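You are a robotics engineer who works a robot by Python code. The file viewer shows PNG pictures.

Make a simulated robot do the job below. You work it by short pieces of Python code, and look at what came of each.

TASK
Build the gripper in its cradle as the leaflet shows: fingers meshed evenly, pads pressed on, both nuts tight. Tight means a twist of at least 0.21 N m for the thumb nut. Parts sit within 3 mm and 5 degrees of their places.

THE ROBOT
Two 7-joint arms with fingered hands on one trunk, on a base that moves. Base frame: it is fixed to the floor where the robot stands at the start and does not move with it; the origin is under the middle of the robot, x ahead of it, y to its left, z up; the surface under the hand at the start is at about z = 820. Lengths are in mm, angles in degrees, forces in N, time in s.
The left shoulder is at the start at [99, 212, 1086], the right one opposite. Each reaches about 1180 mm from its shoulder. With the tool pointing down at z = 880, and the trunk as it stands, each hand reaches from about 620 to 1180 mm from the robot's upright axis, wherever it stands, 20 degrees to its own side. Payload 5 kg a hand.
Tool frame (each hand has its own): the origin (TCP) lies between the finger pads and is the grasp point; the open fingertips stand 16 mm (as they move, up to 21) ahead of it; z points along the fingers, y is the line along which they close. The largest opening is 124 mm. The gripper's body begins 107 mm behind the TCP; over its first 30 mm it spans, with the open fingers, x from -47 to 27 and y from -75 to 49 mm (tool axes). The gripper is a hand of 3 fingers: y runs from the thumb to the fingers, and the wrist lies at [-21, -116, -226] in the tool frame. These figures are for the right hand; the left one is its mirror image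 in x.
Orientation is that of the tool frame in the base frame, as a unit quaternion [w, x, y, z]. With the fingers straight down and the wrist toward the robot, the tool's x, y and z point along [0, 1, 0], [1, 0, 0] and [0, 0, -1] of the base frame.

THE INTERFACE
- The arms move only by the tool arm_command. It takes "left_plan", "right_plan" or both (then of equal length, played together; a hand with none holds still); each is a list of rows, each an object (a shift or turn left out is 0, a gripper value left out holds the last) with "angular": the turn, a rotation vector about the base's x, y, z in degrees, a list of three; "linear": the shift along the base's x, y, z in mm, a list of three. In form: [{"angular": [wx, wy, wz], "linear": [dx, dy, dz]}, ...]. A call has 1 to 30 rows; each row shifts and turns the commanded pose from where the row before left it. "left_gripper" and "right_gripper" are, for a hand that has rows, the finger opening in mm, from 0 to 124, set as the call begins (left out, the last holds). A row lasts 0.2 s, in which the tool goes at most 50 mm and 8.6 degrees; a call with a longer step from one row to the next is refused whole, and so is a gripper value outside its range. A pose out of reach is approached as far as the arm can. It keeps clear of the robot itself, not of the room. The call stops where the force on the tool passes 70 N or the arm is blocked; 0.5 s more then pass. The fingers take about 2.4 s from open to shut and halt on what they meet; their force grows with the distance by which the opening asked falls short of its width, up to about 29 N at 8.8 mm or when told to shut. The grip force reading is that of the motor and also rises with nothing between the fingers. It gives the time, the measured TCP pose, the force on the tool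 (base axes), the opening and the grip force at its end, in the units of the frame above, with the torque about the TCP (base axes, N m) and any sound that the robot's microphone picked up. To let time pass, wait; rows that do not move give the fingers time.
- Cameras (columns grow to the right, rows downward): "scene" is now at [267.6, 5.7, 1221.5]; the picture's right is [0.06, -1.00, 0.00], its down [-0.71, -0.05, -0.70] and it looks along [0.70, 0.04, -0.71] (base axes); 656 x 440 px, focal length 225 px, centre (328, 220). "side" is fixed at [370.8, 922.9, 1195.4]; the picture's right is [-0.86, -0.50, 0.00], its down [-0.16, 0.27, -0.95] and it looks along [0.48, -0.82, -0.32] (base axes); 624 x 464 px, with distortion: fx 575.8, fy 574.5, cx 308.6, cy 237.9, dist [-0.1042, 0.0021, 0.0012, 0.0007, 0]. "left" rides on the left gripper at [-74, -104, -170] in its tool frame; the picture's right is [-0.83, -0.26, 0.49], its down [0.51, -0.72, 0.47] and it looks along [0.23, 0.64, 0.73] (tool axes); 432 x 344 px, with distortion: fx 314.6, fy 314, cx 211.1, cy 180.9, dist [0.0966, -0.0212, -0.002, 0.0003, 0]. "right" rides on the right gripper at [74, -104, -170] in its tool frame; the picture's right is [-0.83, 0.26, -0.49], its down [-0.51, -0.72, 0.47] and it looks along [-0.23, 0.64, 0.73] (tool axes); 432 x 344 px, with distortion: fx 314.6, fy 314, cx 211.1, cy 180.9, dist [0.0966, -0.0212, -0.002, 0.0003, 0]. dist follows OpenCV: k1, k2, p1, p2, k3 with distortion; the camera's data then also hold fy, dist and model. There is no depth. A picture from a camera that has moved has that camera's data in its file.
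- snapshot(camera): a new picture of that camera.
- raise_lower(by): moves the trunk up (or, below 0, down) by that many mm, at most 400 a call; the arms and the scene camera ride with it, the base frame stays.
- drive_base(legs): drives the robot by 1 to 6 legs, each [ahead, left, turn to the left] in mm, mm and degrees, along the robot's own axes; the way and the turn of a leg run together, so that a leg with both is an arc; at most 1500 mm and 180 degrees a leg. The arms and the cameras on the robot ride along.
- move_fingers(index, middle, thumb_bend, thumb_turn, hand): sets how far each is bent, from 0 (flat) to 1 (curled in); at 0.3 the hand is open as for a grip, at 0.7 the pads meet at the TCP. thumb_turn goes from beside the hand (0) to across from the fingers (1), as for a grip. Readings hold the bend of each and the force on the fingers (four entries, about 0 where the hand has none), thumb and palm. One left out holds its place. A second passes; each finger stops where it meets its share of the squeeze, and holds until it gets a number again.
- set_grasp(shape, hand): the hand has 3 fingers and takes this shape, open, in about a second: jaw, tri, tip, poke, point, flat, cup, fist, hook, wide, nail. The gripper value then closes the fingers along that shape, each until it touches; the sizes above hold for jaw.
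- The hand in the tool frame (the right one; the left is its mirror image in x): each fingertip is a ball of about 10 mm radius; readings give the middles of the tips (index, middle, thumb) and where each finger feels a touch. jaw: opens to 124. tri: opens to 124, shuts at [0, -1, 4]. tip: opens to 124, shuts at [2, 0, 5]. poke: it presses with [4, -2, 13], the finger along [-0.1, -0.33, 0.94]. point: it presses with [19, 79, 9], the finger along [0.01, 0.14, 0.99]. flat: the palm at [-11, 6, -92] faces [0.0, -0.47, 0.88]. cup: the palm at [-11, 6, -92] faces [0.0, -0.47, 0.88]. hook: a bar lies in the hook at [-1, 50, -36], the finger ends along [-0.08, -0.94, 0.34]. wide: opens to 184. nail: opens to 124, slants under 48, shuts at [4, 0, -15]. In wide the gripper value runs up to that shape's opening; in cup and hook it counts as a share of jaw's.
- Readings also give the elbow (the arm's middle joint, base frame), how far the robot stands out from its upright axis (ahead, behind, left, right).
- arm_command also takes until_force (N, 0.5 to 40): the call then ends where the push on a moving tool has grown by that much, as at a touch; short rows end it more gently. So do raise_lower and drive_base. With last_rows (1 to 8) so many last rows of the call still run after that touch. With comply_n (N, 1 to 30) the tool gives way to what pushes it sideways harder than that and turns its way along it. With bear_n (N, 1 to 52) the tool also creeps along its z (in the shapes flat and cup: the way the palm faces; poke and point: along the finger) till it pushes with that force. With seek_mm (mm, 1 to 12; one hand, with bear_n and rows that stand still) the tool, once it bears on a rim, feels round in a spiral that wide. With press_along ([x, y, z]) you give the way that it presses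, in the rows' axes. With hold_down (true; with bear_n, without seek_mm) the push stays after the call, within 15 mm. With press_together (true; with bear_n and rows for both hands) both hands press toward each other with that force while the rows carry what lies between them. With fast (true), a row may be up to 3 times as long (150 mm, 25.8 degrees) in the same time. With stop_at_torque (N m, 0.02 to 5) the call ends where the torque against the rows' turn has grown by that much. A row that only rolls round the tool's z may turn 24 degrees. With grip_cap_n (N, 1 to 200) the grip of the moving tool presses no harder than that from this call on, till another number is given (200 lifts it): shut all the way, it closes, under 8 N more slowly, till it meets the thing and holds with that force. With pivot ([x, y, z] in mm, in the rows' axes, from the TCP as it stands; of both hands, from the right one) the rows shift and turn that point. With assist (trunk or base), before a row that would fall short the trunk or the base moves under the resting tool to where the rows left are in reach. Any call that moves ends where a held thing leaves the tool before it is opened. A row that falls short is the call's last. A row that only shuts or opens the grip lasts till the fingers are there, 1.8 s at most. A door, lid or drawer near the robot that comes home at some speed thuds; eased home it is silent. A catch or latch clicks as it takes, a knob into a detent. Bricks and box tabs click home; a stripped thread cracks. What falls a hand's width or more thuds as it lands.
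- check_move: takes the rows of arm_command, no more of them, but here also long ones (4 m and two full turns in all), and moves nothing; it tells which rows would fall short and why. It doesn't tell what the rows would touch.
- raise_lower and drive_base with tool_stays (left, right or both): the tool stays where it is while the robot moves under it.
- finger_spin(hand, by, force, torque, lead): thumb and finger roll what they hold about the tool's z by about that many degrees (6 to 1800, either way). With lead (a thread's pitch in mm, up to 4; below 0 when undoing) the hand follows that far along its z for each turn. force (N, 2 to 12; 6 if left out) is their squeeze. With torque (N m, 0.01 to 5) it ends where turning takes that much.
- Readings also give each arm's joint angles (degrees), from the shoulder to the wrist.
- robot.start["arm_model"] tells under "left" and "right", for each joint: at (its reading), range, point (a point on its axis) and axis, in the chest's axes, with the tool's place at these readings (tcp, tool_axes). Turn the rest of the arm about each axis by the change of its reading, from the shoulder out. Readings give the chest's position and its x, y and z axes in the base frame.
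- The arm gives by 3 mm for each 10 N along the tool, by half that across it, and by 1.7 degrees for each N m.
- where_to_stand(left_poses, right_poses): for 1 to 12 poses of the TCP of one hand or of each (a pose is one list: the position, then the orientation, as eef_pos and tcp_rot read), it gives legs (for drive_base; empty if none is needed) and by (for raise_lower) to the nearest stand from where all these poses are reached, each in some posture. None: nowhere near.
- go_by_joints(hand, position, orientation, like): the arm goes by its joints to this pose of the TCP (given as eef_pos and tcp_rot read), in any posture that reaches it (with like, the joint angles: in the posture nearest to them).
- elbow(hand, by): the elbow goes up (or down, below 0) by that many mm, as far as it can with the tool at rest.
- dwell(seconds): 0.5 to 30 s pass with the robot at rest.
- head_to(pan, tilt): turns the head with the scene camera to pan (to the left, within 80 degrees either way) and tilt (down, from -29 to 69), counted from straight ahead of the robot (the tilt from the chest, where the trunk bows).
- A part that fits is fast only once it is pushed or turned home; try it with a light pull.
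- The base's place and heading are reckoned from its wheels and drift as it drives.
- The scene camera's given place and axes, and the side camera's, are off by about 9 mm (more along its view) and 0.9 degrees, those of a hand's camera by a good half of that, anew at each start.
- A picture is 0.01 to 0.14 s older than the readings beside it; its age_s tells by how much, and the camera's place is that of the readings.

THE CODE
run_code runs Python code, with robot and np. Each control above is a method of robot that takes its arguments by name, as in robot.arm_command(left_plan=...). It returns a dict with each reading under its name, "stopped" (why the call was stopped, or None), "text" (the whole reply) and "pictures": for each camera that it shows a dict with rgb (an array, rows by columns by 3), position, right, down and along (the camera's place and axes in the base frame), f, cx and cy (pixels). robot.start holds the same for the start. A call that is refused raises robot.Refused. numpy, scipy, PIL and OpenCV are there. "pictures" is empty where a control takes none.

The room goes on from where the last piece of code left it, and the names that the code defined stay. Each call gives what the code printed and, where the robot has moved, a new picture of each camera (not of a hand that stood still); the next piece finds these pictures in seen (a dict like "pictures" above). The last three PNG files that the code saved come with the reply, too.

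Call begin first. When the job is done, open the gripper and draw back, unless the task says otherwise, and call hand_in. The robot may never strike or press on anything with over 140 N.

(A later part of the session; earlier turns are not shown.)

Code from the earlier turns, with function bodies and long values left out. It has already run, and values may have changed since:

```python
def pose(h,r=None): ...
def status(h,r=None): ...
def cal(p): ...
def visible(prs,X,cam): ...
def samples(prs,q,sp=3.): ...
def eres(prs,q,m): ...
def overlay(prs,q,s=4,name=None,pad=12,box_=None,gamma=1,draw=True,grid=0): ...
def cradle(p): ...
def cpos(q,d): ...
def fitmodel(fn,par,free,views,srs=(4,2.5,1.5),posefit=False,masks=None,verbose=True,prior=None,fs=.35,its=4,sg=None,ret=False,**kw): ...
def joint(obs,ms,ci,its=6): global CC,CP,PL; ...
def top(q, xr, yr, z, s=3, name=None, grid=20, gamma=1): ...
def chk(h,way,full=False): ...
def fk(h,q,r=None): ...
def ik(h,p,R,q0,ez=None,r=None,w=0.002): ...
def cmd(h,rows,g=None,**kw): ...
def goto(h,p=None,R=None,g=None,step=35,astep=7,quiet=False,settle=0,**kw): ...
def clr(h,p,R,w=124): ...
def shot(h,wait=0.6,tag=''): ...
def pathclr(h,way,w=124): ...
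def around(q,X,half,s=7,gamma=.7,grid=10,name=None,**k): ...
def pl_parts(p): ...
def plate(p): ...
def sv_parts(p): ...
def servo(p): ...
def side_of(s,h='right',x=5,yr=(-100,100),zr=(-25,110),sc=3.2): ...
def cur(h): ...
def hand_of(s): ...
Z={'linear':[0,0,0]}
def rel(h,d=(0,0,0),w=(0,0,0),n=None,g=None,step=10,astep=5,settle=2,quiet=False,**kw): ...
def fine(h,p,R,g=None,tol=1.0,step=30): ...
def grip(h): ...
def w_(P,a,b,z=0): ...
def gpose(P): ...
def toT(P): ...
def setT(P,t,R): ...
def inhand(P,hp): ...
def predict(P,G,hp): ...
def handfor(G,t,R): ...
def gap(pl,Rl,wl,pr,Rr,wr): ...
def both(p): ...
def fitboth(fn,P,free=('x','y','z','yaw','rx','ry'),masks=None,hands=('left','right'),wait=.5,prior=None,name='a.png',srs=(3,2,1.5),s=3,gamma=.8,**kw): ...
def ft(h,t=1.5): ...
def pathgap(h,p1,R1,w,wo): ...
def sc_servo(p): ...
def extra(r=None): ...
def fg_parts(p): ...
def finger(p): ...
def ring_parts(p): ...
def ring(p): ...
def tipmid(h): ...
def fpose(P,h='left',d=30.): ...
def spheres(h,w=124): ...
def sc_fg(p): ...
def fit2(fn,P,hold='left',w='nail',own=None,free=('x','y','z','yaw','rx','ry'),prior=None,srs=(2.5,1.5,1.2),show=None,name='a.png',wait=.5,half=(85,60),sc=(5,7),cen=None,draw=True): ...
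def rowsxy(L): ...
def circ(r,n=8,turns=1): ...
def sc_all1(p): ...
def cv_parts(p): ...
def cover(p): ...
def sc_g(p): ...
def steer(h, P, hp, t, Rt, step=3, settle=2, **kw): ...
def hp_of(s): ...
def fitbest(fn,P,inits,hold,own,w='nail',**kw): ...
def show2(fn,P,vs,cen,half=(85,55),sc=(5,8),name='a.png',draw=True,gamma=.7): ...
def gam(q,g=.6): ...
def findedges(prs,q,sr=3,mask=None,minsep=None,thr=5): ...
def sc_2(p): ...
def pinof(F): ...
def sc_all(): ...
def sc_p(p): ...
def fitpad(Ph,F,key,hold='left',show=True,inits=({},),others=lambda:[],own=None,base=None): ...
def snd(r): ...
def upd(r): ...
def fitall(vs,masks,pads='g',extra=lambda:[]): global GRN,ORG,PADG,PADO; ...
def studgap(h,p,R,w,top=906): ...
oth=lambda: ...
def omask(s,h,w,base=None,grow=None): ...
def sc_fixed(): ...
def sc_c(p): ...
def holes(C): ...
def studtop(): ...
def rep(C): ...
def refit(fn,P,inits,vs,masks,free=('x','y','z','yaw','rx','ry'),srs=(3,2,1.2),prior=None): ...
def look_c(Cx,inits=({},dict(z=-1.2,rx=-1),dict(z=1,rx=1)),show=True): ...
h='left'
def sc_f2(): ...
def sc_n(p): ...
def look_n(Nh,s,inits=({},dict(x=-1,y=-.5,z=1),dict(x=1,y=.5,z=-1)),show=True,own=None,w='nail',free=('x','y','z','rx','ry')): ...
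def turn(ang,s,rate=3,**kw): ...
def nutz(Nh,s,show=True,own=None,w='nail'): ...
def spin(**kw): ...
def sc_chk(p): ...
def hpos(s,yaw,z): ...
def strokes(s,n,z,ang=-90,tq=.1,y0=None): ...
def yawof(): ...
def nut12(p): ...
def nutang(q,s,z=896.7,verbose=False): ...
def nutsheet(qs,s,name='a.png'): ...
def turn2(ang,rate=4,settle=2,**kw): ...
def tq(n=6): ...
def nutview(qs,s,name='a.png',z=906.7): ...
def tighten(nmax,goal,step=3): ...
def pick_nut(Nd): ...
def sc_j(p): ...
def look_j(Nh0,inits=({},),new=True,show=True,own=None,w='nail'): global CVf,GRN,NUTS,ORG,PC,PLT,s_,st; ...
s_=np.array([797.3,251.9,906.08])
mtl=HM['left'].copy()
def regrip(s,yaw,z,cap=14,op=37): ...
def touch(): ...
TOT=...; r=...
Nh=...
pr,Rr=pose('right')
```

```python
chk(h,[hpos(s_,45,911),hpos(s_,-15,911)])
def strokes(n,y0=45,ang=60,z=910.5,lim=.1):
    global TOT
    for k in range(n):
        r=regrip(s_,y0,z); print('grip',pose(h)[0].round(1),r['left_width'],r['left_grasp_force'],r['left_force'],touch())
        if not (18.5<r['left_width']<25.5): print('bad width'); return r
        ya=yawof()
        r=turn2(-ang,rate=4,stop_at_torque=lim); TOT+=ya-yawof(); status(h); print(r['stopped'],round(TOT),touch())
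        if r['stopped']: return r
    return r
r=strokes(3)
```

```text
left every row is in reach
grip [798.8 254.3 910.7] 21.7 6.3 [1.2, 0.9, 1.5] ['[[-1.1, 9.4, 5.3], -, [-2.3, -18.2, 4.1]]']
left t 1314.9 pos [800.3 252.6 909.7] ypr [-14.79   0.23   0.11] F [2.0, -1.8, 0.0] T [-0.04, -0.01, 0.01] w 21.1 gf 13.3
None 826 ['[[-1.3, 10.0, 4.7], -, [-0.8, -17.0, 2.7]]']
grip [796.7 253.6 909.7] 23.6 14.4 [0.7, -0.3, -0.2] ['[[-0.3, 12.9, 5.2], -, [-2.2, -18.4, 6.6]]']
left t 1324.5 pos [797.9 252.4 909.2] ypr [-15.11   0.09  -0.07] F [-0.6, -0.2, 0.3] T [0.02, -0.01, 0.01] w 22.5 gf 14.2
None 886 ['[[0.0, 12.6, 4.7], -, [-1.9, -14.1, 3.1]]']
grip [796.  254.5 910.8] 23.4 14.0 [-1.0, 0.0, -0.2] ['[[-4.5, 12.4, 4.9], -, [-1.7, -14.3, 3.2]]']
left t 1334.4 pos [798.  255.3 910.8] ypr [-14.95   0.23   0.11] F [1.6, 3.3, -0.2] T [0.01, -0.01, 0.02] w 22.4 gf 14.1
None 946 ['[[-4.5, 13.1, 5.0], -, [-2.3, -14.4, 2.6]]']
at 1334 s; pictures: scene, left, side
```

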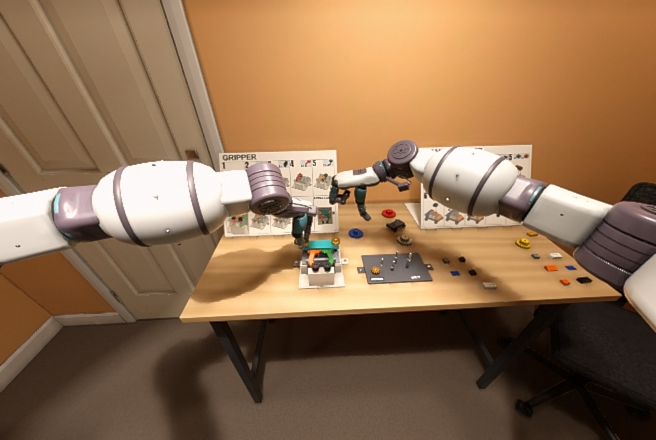

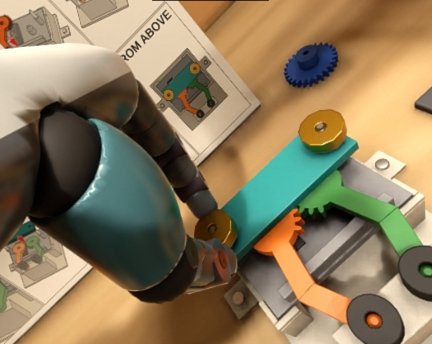

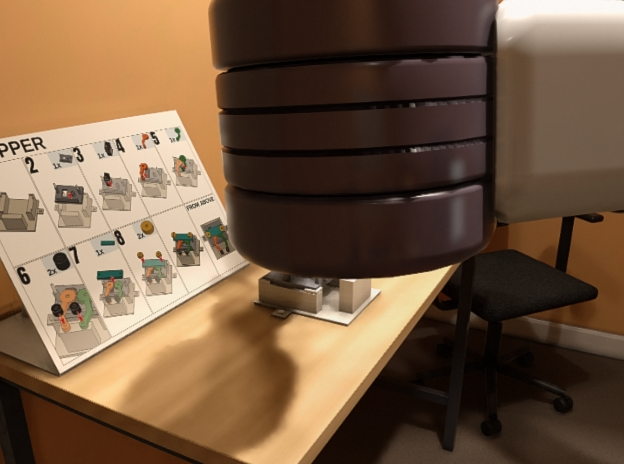

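```python
r=strokes(5,y0=38,ang=55,z=910.3)
if not r['stopped']:
    cmd(h,[Z]*3,g=37); goto(h,*hpos(s_,0,911.5),settle=2)
    Nh=nutz(dict(Nh,z=896.8),s_,own=mtl,w=30)
```

```text
grip [796.9 253.  909.3] 20.8 14.7 [0.9, 0.2, 0.3] ['[[-3.0, 12.3, 4.6], -, [1.0, -13.8, 3.0]]']
left t 1343.6 pos [797.9 252.7 910.7] ypr [-17.24  -0.33   0.52] F [0.1, 1.5, 0.2] T [-0.01, -0.03, 0.06] w 20.1 gf 13.6
None 1001 ['[[-2.8, 12.3, 4.5], -, [-0.1, -14.5, 3.2]]']
grip [798.4 254.  910.1] 20.0 14.6 [-0.3, 0.7, -0.1] ['[[-2.2, 10.9, 5.2], -, [-0.9, -14.4, 3.1]]']
left t 1352.9 pos [798.2 253.3 910.1] ypr [-16.51   0.09  -0.07] F [1.0, 0.4, -0.2] T [0.02, -0.02, 0.05] w 18.0 gf 13.8
None 1055 ['[[-3.3, 11.4, 5.9], -, [-1.0, -14.2, 4.0]]']
grip [797.7 253.2 910.2] 20.8 14.2 [-0.3, 0.0, -0.2] ['[[-0.6, 12.6, 5.2], -, [-2.5, -15.0, 2.9]]']
left t 1362.1 pos [799.1 251.4 909.8] ypr [-17.15   0.12  -0.23] F [-1.1, 0.2, -1.0] T [-0.01, -0.07, 0.03] w 20.8 gf 14.4
None 1110 ['[[-2.6, 12.2, 6.7], -, [-2.5, -14.8, 2.7]]']
grip [797.8 253.8 911.2] 21.0 13.7 [-0.1, 1.0, -0.3] ['[[-0.8, 11.6, 5.2], -, [-2.3, -14.8, 3.3]]']
left t 1371.6 pos [798.  254.7 910. ] ypr [-16.99   0.09  -0.07] F [0.5, -0.2, -0.3] T [0.04, -0.08, 0.01] w 20.4 gf 14.4
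None 1165 ['[[-0.4, 11.4, 5.6], -, [-2.8, -15.6, 2.5]]']
grip [797.3 254.1 909.9] 21.8 14.2 [-0.6, -0.3, 1.0] ['[[-0.3, 11.9, 5.0], -, [-2.8, -15.3, 2.3]]']
left t 1380.5 pos [798.8 251.6 909.9] ypr [-16.99   0.14   0.18] F [0.3, 0.0, -1.3] T [-0.03, 0.0, 0.02] w 21.2 gf 14.3
None 1219 ['[[-0.8, 11.6, 5.6], -, [-2.4, -14.3, 3.1]]']
left t 1383.5 pos [798.9 253.1 912.4] ypr [ 0.32 -0.49 -0.16] F [0.1, -0.1, -0.1] T [0.0, 0.01, 0.0] w 35.1 gf 0.1
591 {'x': 797.3, 'y': 251.91, 'z': 896.92}
591 {'x': 797.3, 'y': 251.91, 'z': 896.91}
591 {'x': 797.3, 'y': 251.91, 'z': 896.92}
   gap to cover 4.33 inhand [-1.6  -0.36 14.53]
at 1384 s; pictures: scene, left, side, a.png, b.png
```

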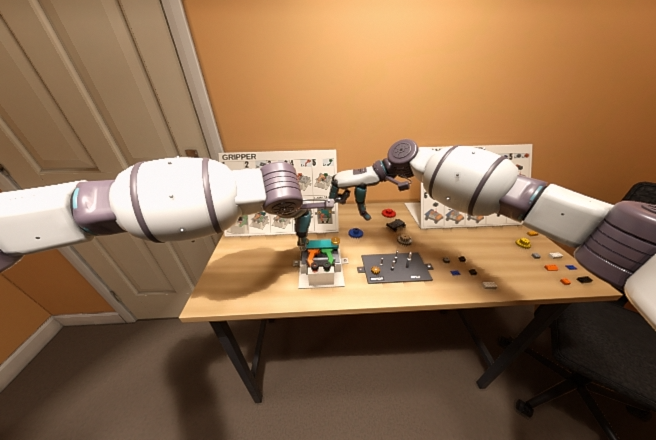

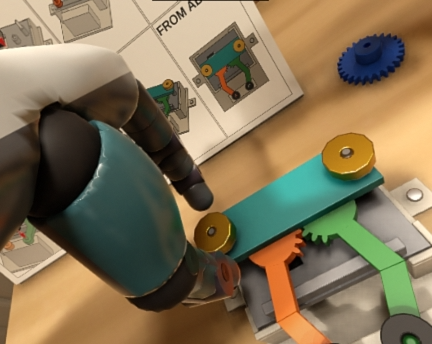

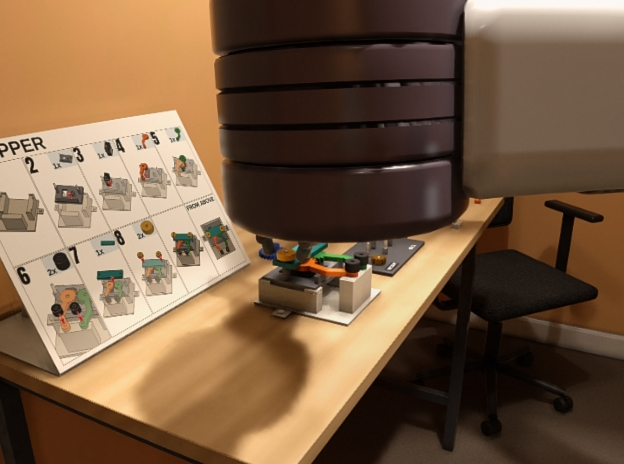

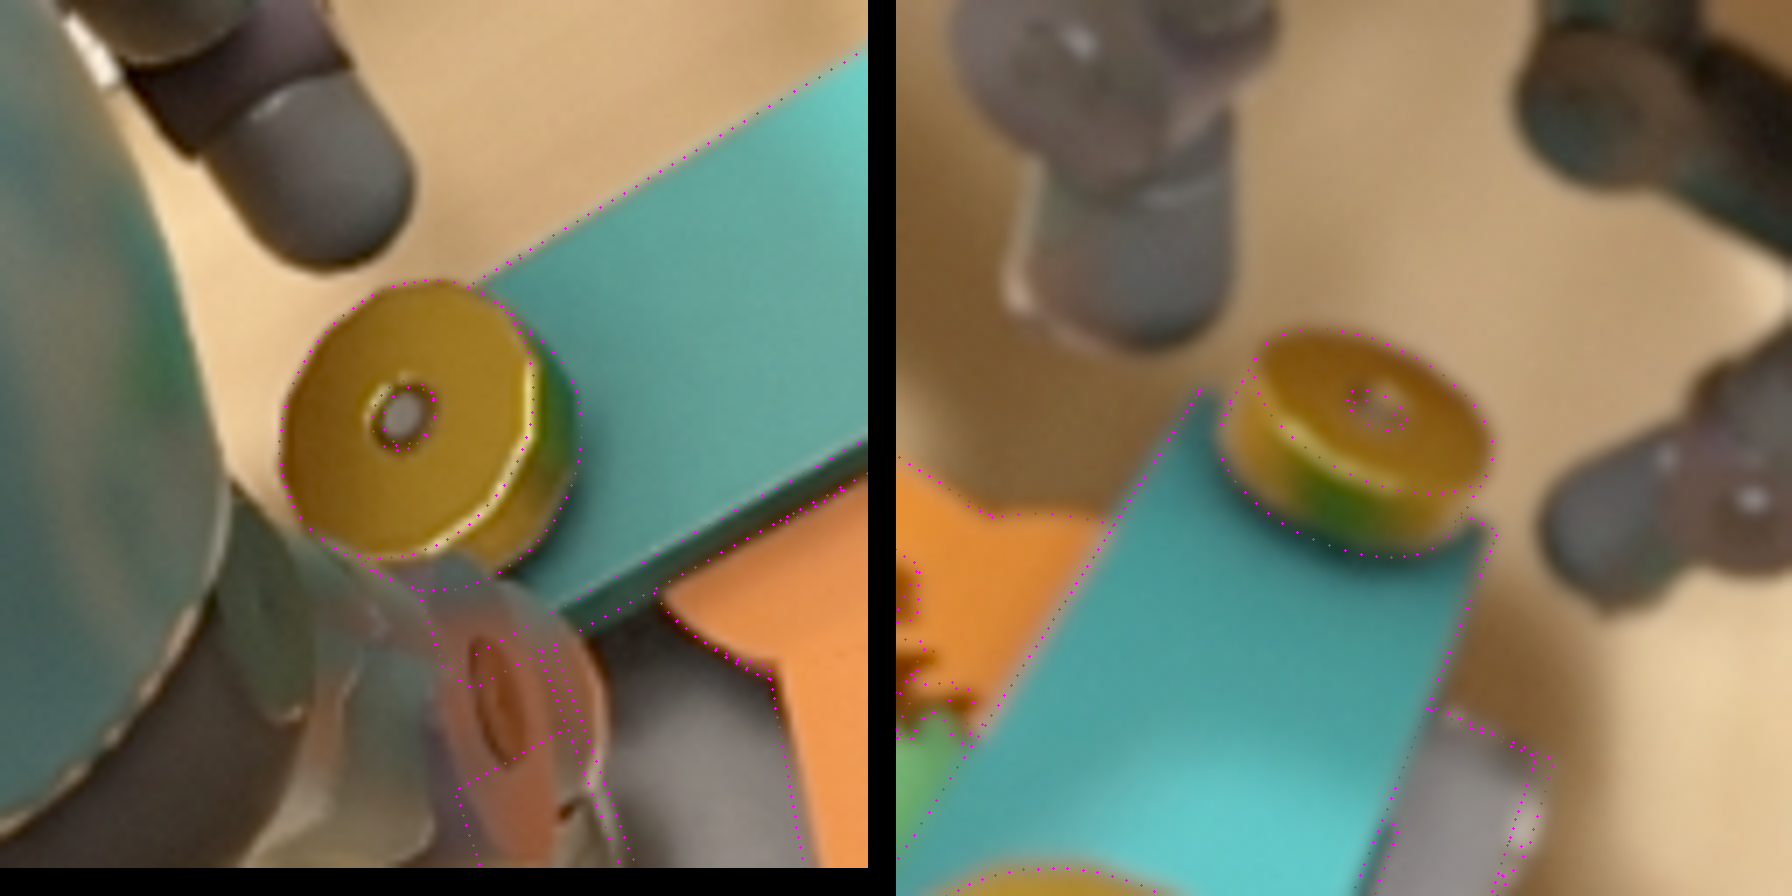

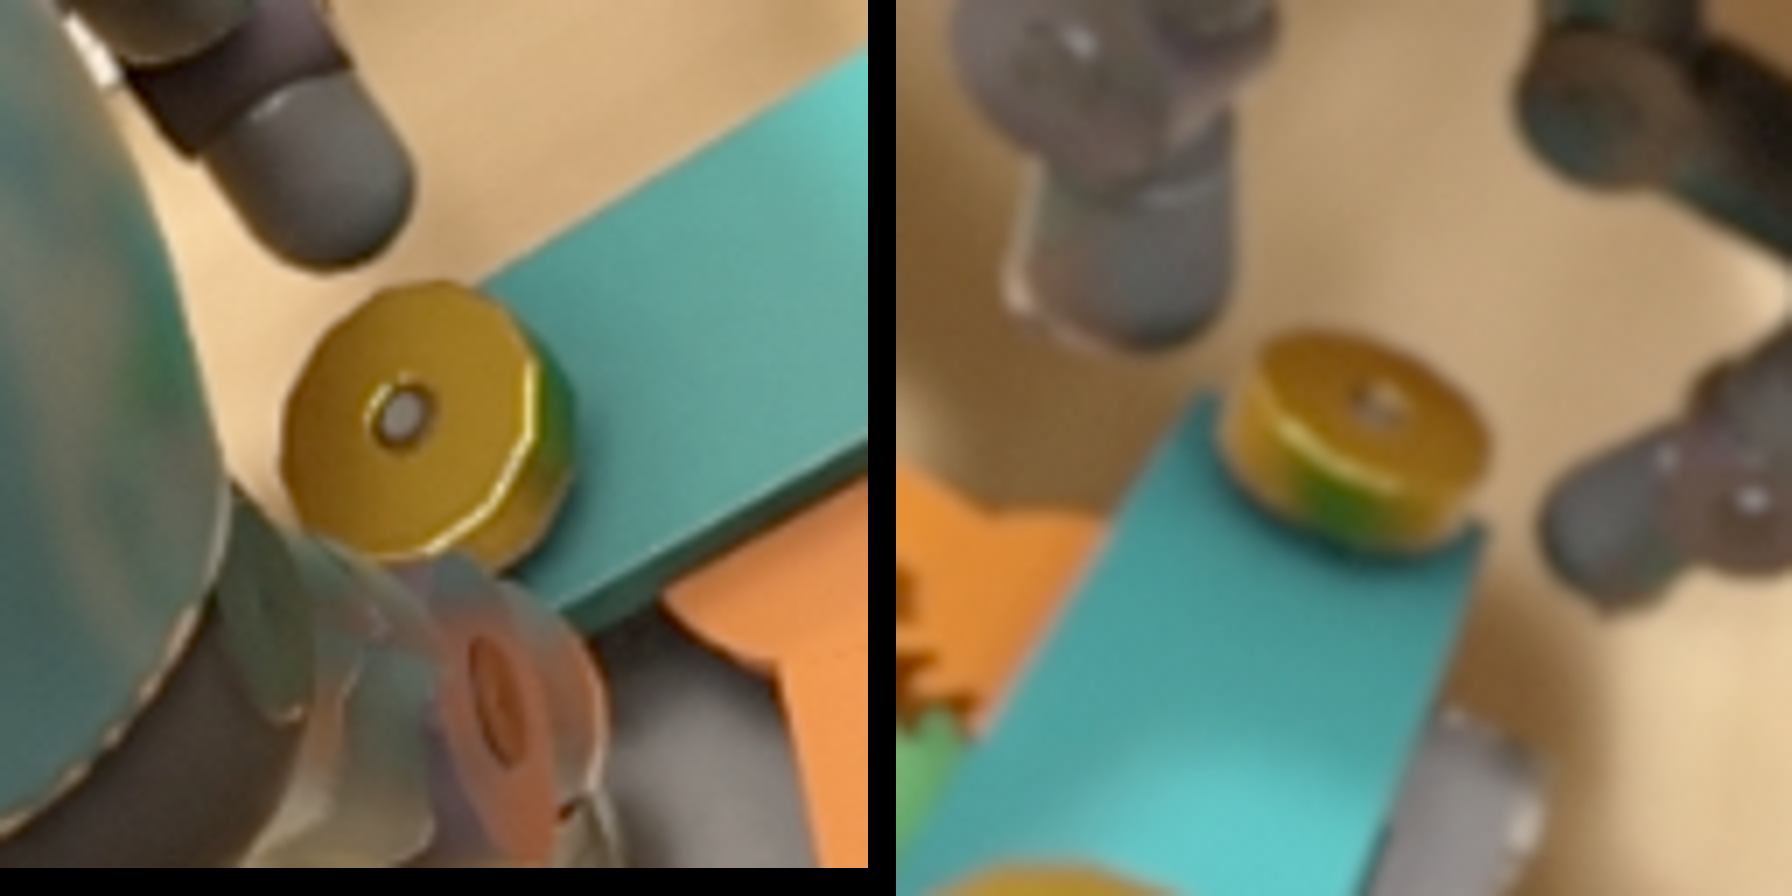

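```python
for k in range(8):
    r=strokes(1,y0=30,ang=44,z=909.5)
    t_=tq(3); print('   torque',t_)
    if r['stopped'] or t_[0]>0.07: break
```

```text
grip [796.7 254.8 910. ] 20.1 6.0 [-0.1, 0.9, 1.0] ['[[-1.2, 11.8, 5.4], -, [-1.6, -14.8, 4.3]]']
left t 1391.3 pos [798.3 253.2 909.2] ypr [-14.06  -0.     0.  ] F [0.0, 0.1, -0.7] T [0.0, -0.04, 0.02] w 21.8 gf 6.6
None 1263 ['[[-2.0, 11.8, 5.4], -, [-2.0, -14.0, 3.2]]']
   torque (0.02, array([ 0.8,  0.5, -0.4]))
grip [797.1 254.6 909.5] 20.9 14.2 [-0.3, 1.2, 0.0] ['[[-2.3, 12.4, 4.6], -, [-0.7, -13.6, 2.9]]']
left t 1401.1 pos [798.5 254.9 909.5] ypr [-13.97   0.21   0.27] F [0.3, 0.0, -0.2] T [0.04, -0.01, 0.06] w 20.1 gf 13.6
None 1307 ['[[-2.6, 12.2, 4.4], -, [-2.0, -14.8, 3.2]]']
   torque (0.03, array([0.4, 0.6, 0.2]))
grip [797.1 253.7 908.6] 18.9 13.9 [0.8, 0.8, 0.6] ['[[-1.6, 11.7, 5.6], -, [-0.2, -14.2, 3.1]]']
left t 1411.0 pos [797.8 251.4 908.1] ypr [-14.22  -0.16  -0.02] F [1.0, 0.0, 0.4] T [-0.01, -0.03, 0.05] w 18.4 gf 14.2
None 1351 ['[[-3.4, 10.5, 4.4], -, [-1.1, -13.4, 4.5]]']
   torque (0.023, array([ 0.2, -0.2,  0.2]))
grip [796.6 253.3 907.2] 22.1 14.0 [0.7, 1.0, 0.9] ['[[-2.7, 12.0, 4.9], -, [-0.6, -14.5, 3.2]]']
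left t 1420.9 pos [798.5 252.7 907.4] ypr [-13.97  -0.05  -0.25] F [0.6, 0.6, -0.6] T [0.01, 0.01, 0.04] w 22.1 gf 13.7
None 1395 ['[[-1.9, 12.9, 4.8], -, [-0.6, -13.1, 2.7]]']
   torque (0.027, array([0.3, 0.3, 0.2]))
grip [796.5 252.  910.5] 20.4 14.7 [-1.0, 0.0, -0.2] ['[[-1.9, 12.6, 5.0], -, [-0.1, -12.3, 4.1]]']
left t 1431.0 pos [798.  252.6 909.4] ypr [-14.22   0.07   0.09] F [-0.5, 0.1, 0.1] T [0.04, 0.02, 0.08] w 19.6 gf 14.5
None 1439 ['[[-2.2, 13.5, 4.9], -, [-0.6, -13.0, 4.1]]']
   torque (0.024, array([-0.1,  0.5, -0.1]))
grip [796.8 255.  909.8] 20.6 13.9 [-0.3, 0.4, -0.1] ['[[-1.9, 12.1, 4.7], -, [0.1, -14.3, 3.2]]']
left t 1441.0 pos [798.8 254.1 909.5] ypr [-13.65   0.01   0.57] F [-0.7, 0.9, 0.0] T [-0.02, -0.01, 0.06] w 20.6 gf 13.7
None 1482 ['[[-3.5, 12.1, 4.5], -, [0.0, -13.6, 1.5]]']
   torque (0.068, array([0. , 1.3, 0.1]))
grip [797.4 253.4 908.4] 17.9 13.9 [-0.2, 1.9, 0.7] ['[[-2.9, 12.1, 6.6], -, [-0.2, -13.8, 4.1]]']
bad width
   torque (0.026, array([ 0.5,  1.3, -0.1]))
grip [798.1 256.3 909.7] 18.3 13.8 [0.4, 1.0, -0.5] ['[[-3.4, 11.4, 4.8], -, [0.4, -14.7, 3.8]]']
bad width
   torque (0.037, array([-0.3,  0.4, -0.1]))
at 1456 s; pictures: scene, left, side
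```

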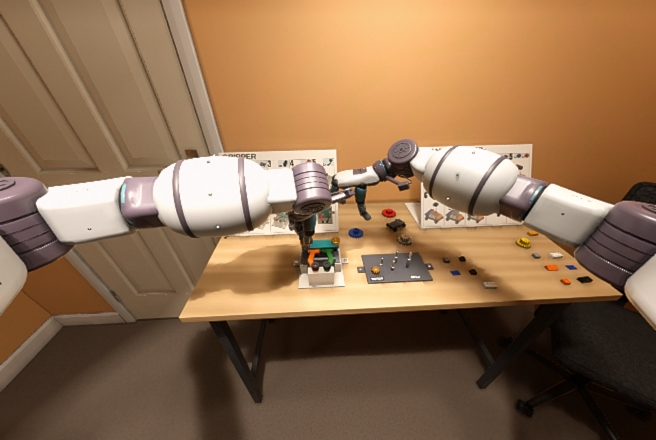

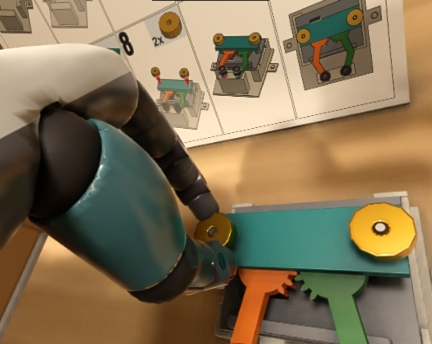

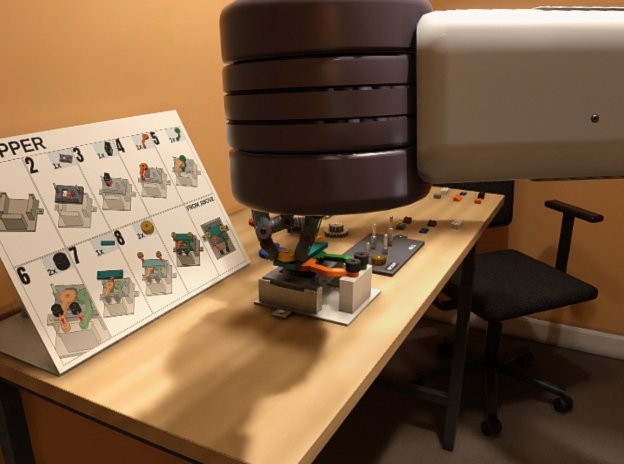

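```python
r=regrip(s_,28,908.7,cap=10); status(h); print(touch())
r=cmd(h,[Z]*5,g=0,grip_cap_n=200); status(h); print(touch()); print(tq(4))
imgs=[shot(h,0)]; log=tighten(14,.275)
nutview(imgs[::2],s_)
```

```text
left t 1460.7 pos [797.3 252.8 908.6] ypr [28.41  0.2   0.12] F [3.4, 1.3, 0.1] T [0.01, -0.04, 0.02] w 20.4 gf 10.3
['[[-2.1, 12.8, 5.3], -, [0.5, -12.8, 3.7]]']
left t 1461.8 pos [797.6 252.8 908.9] ypr [27.9   0.16 -0.04] F [3.5, 0.2, -0.5] T [-0.04, -0.04, -0.09] w 16.1 gf 29.1
['[[-1.3, 11.7, 6.2], -, [0.6, -14.0, 2.9]]']
(-0.069, array([ 3. ,  1.4, -0.3]))
25.3 -0.03 (-0.01, array([ 2.4,  3.9, -0. ])) 16.4 28.7 [29.9, 26.1] ['[[-1.6, 14.1, 5.7], -, [0.1, -12.4, 2.8]]']
22.6 0.02 (0.051, array([0.1, 4.2, 0.1])) 16.4 29.0 [28.9, 27.5] ['[[-4.1, 12.9, 5.9], -, [-0.4, -12.6, 3.1]]']
19.5 0.11 (0.069, array([0.4, 4.9, 0.4])) 16.3 29.0 [29.8, 27.5] ['[[-4.1, 12.9, 6.2], -, [-1.5, -13.3, 3.4]]']
16.3 0.08 (0.042, array([0.3, 4.6, 0.2])) 16.3 29.2 [29.1, 27.3] ['[[-3.4, 13.1, 6.4], -, [-1.4, -12.5, 3.7]]']
13.5 0.05 (0.08, array([1.8, 5.6, 0.9])) 16.7 29.4 [29.9, 26.5] ['[[-3.6, 13.2, 5.8], -, [-2.1, -12.7, 2.8]]']
10.7 0.12 (0.095, array([0.4, 4.6, 0.2])) 16.5 28.9 [29.1, 28.0] ['[[-3.3, 12.4, 5.8], -, [-1.3, -12.9, 3.1]]']
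7.5 0.09 (0.085, array([1.5, 3.7, 0. ])) 16.5 28.8 [29.5, 27.3] ['[[-4.1, 13.0, 6.1], -, [-0.8, -12.4, 2.9]]']
4.6 0.08 (0.044, array([0. , 5.1, 0.4])) 16.5 29.3 [28.4, 27.8] ['[[-3.8, 13.6, 5.7], -, [-0.9, -12.9, 2.4]]']
1.5 0.1 (0.074, array([2. , 4.9, 0.4])) 16.5 29.3 [30.5, 28.0] ['[[-3.0, 12.5, 5.2], -, [-1.0, -13.0, 2.6]]']
-1.6 0.09 (0.112, array([ 0.5,  3.5, -0. ])) 16.5 28.6 [29.2, 28.8] ['[[-2.3, 12.5, 5.6], -, [0.1, -14.3, 2.9]]']
-4.2 0.14 (0.091, array([0. , 1.7, 0.1])) 16.5 28.8 [29.2, 29.0] ['[[-3.1, 12.3, 5.3], -, [0.3, -13.8, 2.5]]']
-7.4 0.13 (0.11, array([1.2, 1.3, 0. ])) 16.3 29.3 [29.4, 28.3] ['[[-2.2, 13.2, 5.0], -, [0.8, -12.9, 3.6]]']
-10.4 0.13 (0.109, array([0.4, 1.5, 0. ])) 16.3 28.8 [28.9, 28.6] ['[[-3.6, 13.4, 5.6], -, [0.1, -14.5, 3.0]]']
-13.6 0.11 (0.138, array([0.1, 2.7, 0.1])) 16.6 28.9 [28.7, 29.0] ['[[-3.4, 12.0, 4.2], -, [0.1, -14.1, 2.8]]']
at 1502 s; pictures: scene, left, side, a.png
```

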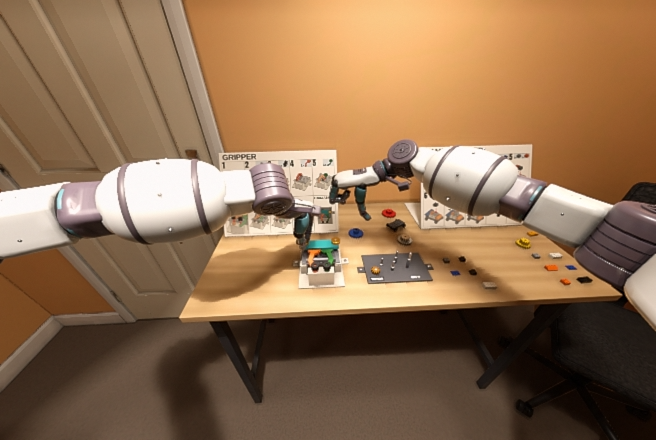

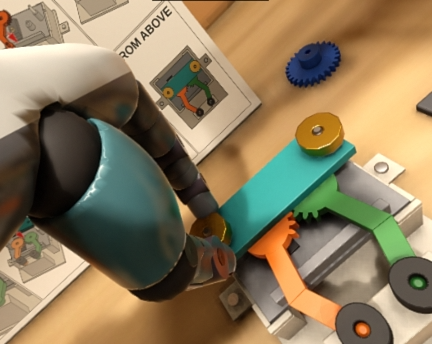

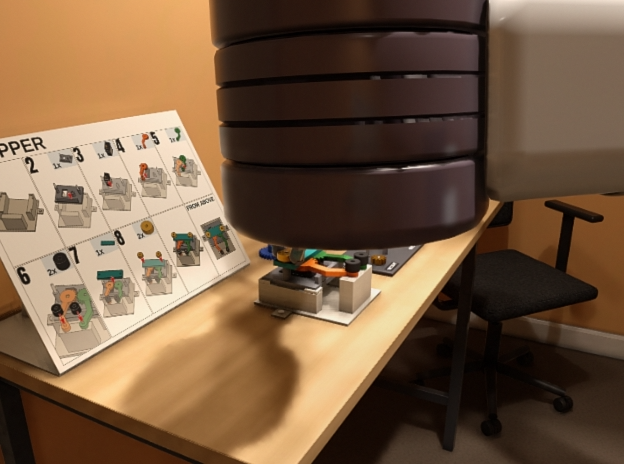

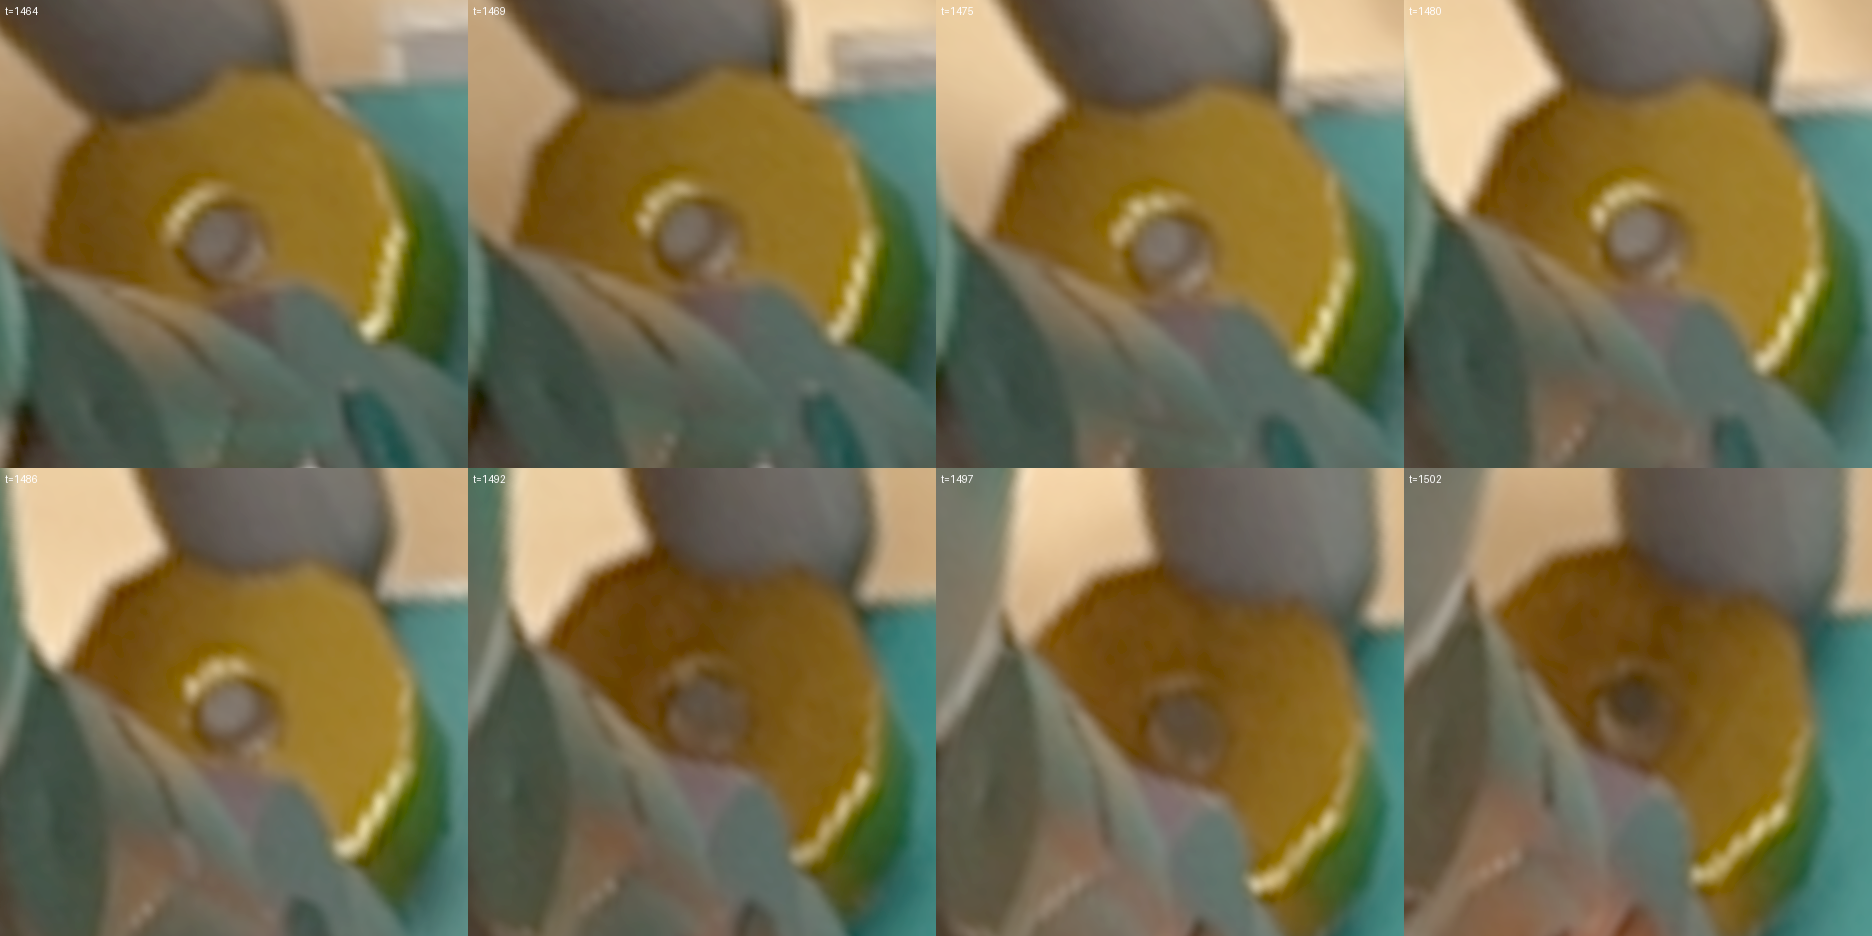

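```python
cmd(h,[Z]*2,g=0,grip_cap_n=10)
r=regrip(s_,28,908.7,cap=10); status(h); print(touch())
r=cmd(h,[Z]*5,g=0,grip_cap_n=200); status(h); print(touch()); print(tq(4))
imgs=[shot(h,0)]; log=tighten(14,.275)
nutview(imgs[::2],s_)
```

```text
left t 1509.2 pos [796.4 252.9 908.2] ypr [27.99  0.18  0.37] F [0.0, 1.1, 0.5] T [0.05, 0.0, 0.08] w 22.0 gf 9.5
['[[-2.2, 12.0, 5.3], -, [1.1, -14.1, 3.0]]']
left t 1510.5 pos [798.7 252.7 908.1] ypr [27.99  0.24  0.28] F [0.5, 0.7, -0.1] T [0.01, -0.02, -0.01] w 19.4 gf 29.0
['[[-2.5, 12.4, 5.1], -, [1.8, -14.0, 2.7]]']
(-0.075, array([0. , 0.4, 0.1]))
24.7 -0.11 (-0.062, array([-0.2,  1.5,  0. ])) 19.4 29.3 [28.0, 27.3] ['[[-3.2, 12.5, 5.5], -, [0.0, -14.7, 3.0]]']
21.9 -0.03 (0.03, array([0.9, 3.1, 0.9])) 18.6 29.0 [28.7, 26.6] ['[[-2.8, 12.3, 4.4], -, [-1.1, -13.7, 2.6]]']
19.1 0.09 (0.113, array([0.5, 3.6, 1.9])) 18.4 28.8 [29.1, 27.1] ['[[-2.5, 13.1, 5.0], -, [-0.7, -13.6, 3.1]]']
16.4 0.2 (0.184, array([-0. ,  4.2,  0.6])) 18.3 28.4 [28.9, 27.2] ['[[-4.8, 13.4, 4.8], -, [-0.9, -14.4, 2.4]]']
13.1 0.16 (0.183, array([0.5, 3. , 0.2])) 18.4 28.9 [29.2, 27.6] ['[[-3.7, 13.0, 5.6], -, [0.3, -13.7, 3.1]]']
10.3 0.18 (0.204, array([0.2, 3.5, 0.3])) 18.4 29.3 [29.2, 27.8] ['[[-4.1, 13.2, 4.4], -, [0.3, -13.1, 3.5]]']
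7.0 0.18 (0.191, array([-0.9,  4. , -0.1])) 18.4 29.7 [28.4, 28.4] ['[[-3.8, 12.5, 5.2], -, [0.1, -14.2, 2.4]]']
4.5 0.22 (0.196, array([-0.5,  3.6, -0.1])) 18.4 28.6 [28.6, 28.2] ['[[-4.3, 13.3, 4.8], -, [0.0, -13.9, 3.1]]']
1.3 0.24 (0.196, array([-0. ,  4.4,  1.8])) 18.7 28.3 [29.0, 28.3] ['[[-4.0, 13.1, 4.4], -, [-0.9, -14.0, 2.2]]']
-1.5 0.19 (0.211, array([-0.1,  3.9, -0.1])) 18.7 28.4 [28.6, 28.6] ['[[-3.9, 13.7, 5.1], -, [-0.7, -13.8, 2.4]]']
-4.8 0.23 (0.239, array([-0.7,  3.8,  1.6])) 18.7 29.1 [28.6, 28.9] ['[[-3.8, 12.9, 5.1], -, [-1.4, -14.5, 2.6]]']
-8.0 0.22 (0.234, array([-0.2,  3.6,  0.6])) 18.5 28.8 [28.9, 29.0] ['[[-3.5, 12.6, 5.4], -, [0.1, -14.1, 2.6]]']
-10.6 0.24 (0.269, array([-0.2,  4. ,  0.5])) 18.8 29.4 [28.8, 29.1] ['[[-3.8, 13.1, 5.0], -, [0.0, -14.4, 3.2]]']
-13.6 0.28 (0.259, array([-0.2,  3.3,  0.6])) 18.8 28.8 [28.9, 29.2] ['[[-3.6, 13.3, 4.7], -, [0.8, -14.4, 3.5]]']
at 1551 s; pictures: scene, side, a.png
```

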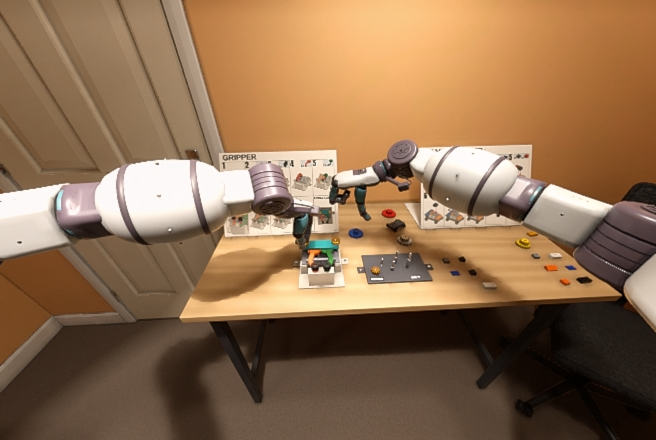

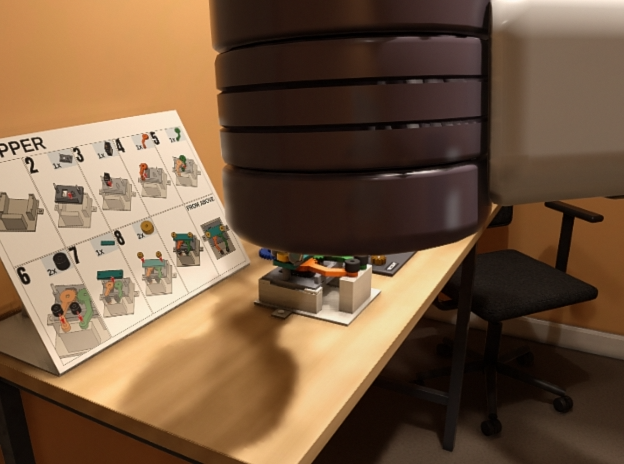

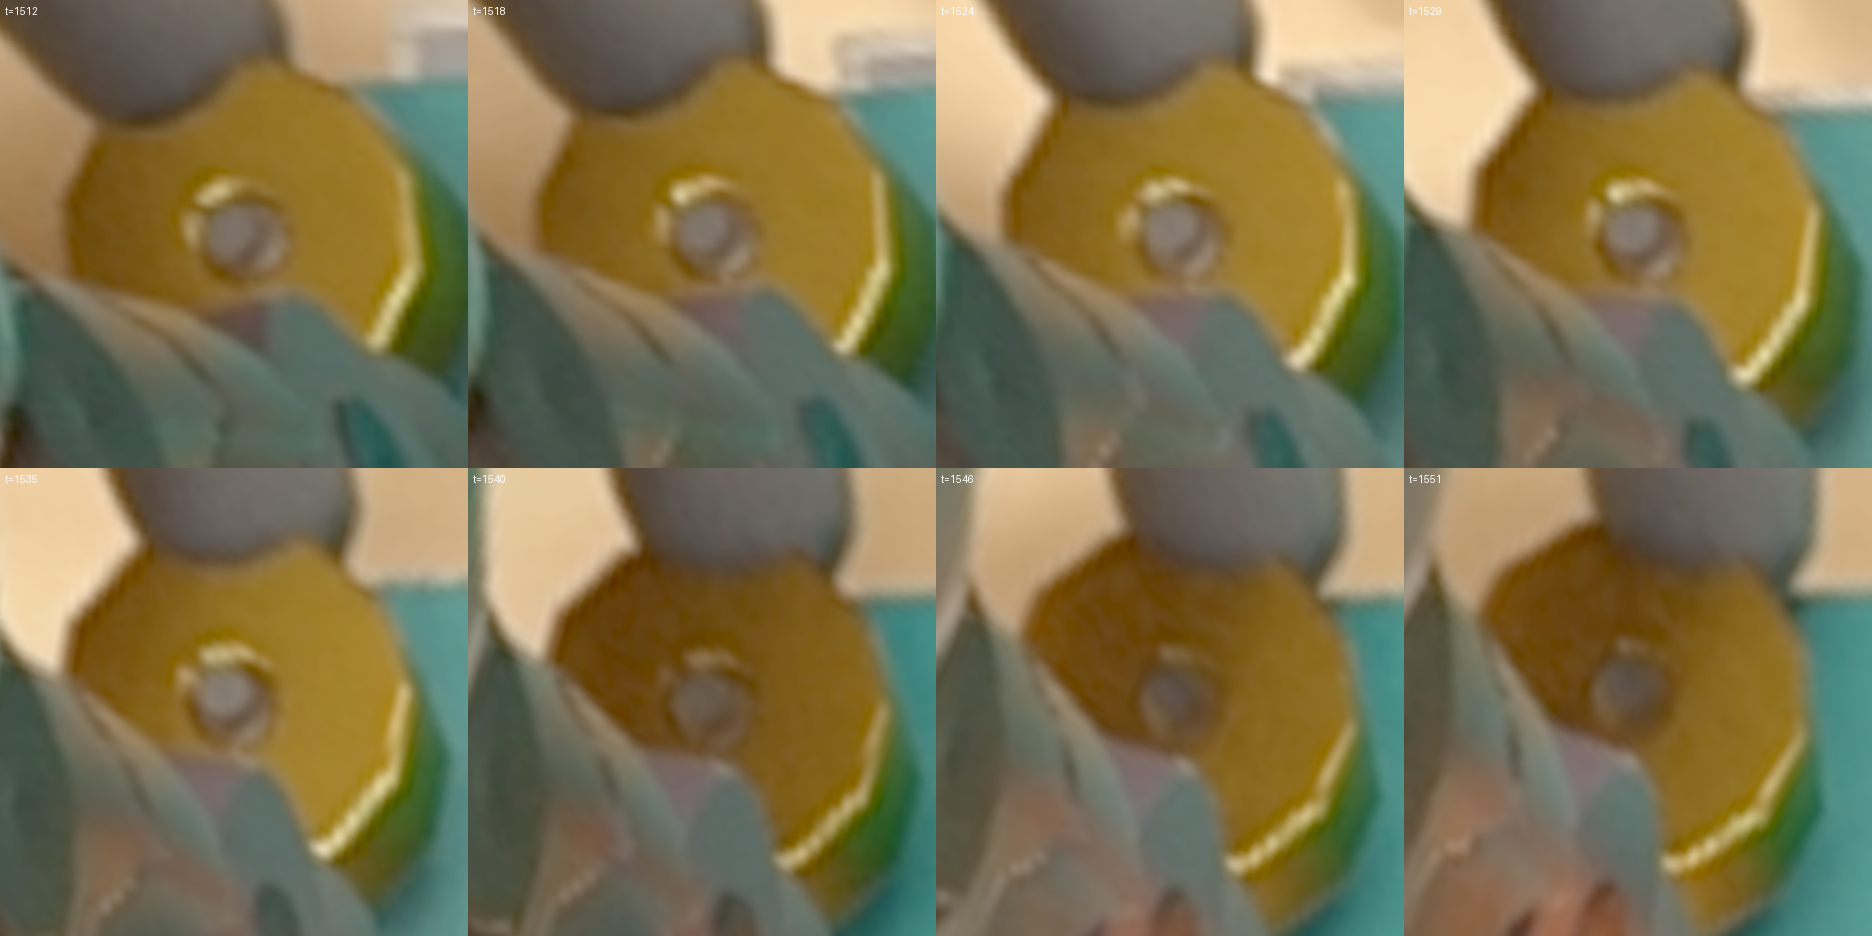

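```python
print('held',tq(8))
cmd(h,[Z]*2,g=0,grip_cap_n=10)
cmd(h,[Z]*3,g=37); print('zero',tq(8))
r=regrip(s_,25,908.7,cap=10); status(h); print(touch())
r=cmd(h,[Z]*5,g=0,grip_cap_n=200); status(h); print(touch()); print(tq(4))
imgs=[shot(h,0)]; log=tighten(12,.29)
nutview(imgs[-8:],s_)
```

```text
held (0.251, array([0.1, 3.6, 0.6]))
zero (0.004, array([-0.1,  0. ,  0.3]))
left t 1566.4 pos [797.4 252.7 909. ] ypr [24.91  0.03 -0.25] F [-0.1, -0.1, -0.6] T [0.03, 0.02, 0.04] w 25.2 gf 10.0
['[[-3.8, 12.5, 5.1], -, [-0.1, -15.0, 3.3]]']
left t 1567.9 pos [799.3 248.2 913.5] ypr [24.91  0.3  -0.9 ] F [4.2, -7.3, 8.1] T [-0.17, -0.06, 0.09] w 13.1 gf 29.2
[]
(-0.065, array([ 2.9, -6.2, 11.8]))
21.9 -0.07 (0.029, array([ 2.8, -6.4, 12.5])) 2.7 9.0 [0.1, 0.0] []
19.0 0.13 (0.115, array([ 0.6, -5.9, 12.9])) 0.2 28.5 [0.1, 0.1] []
16.2 0.18 (0.145, array([ 0. , -5.8, 13.2])) 0.2 29.4 [0.1, 0.0] []
STOPPED: stopped in row 3 (left hand): the held thing left the tool; the commanded pose is now the measured one
13.2 0.05 (0.046, array([-2. , -3.3,  2.7])) 0.2 29.9 [0.0, 0.0] []
at 1582 s; pictures: scene, left, side, a.png
```

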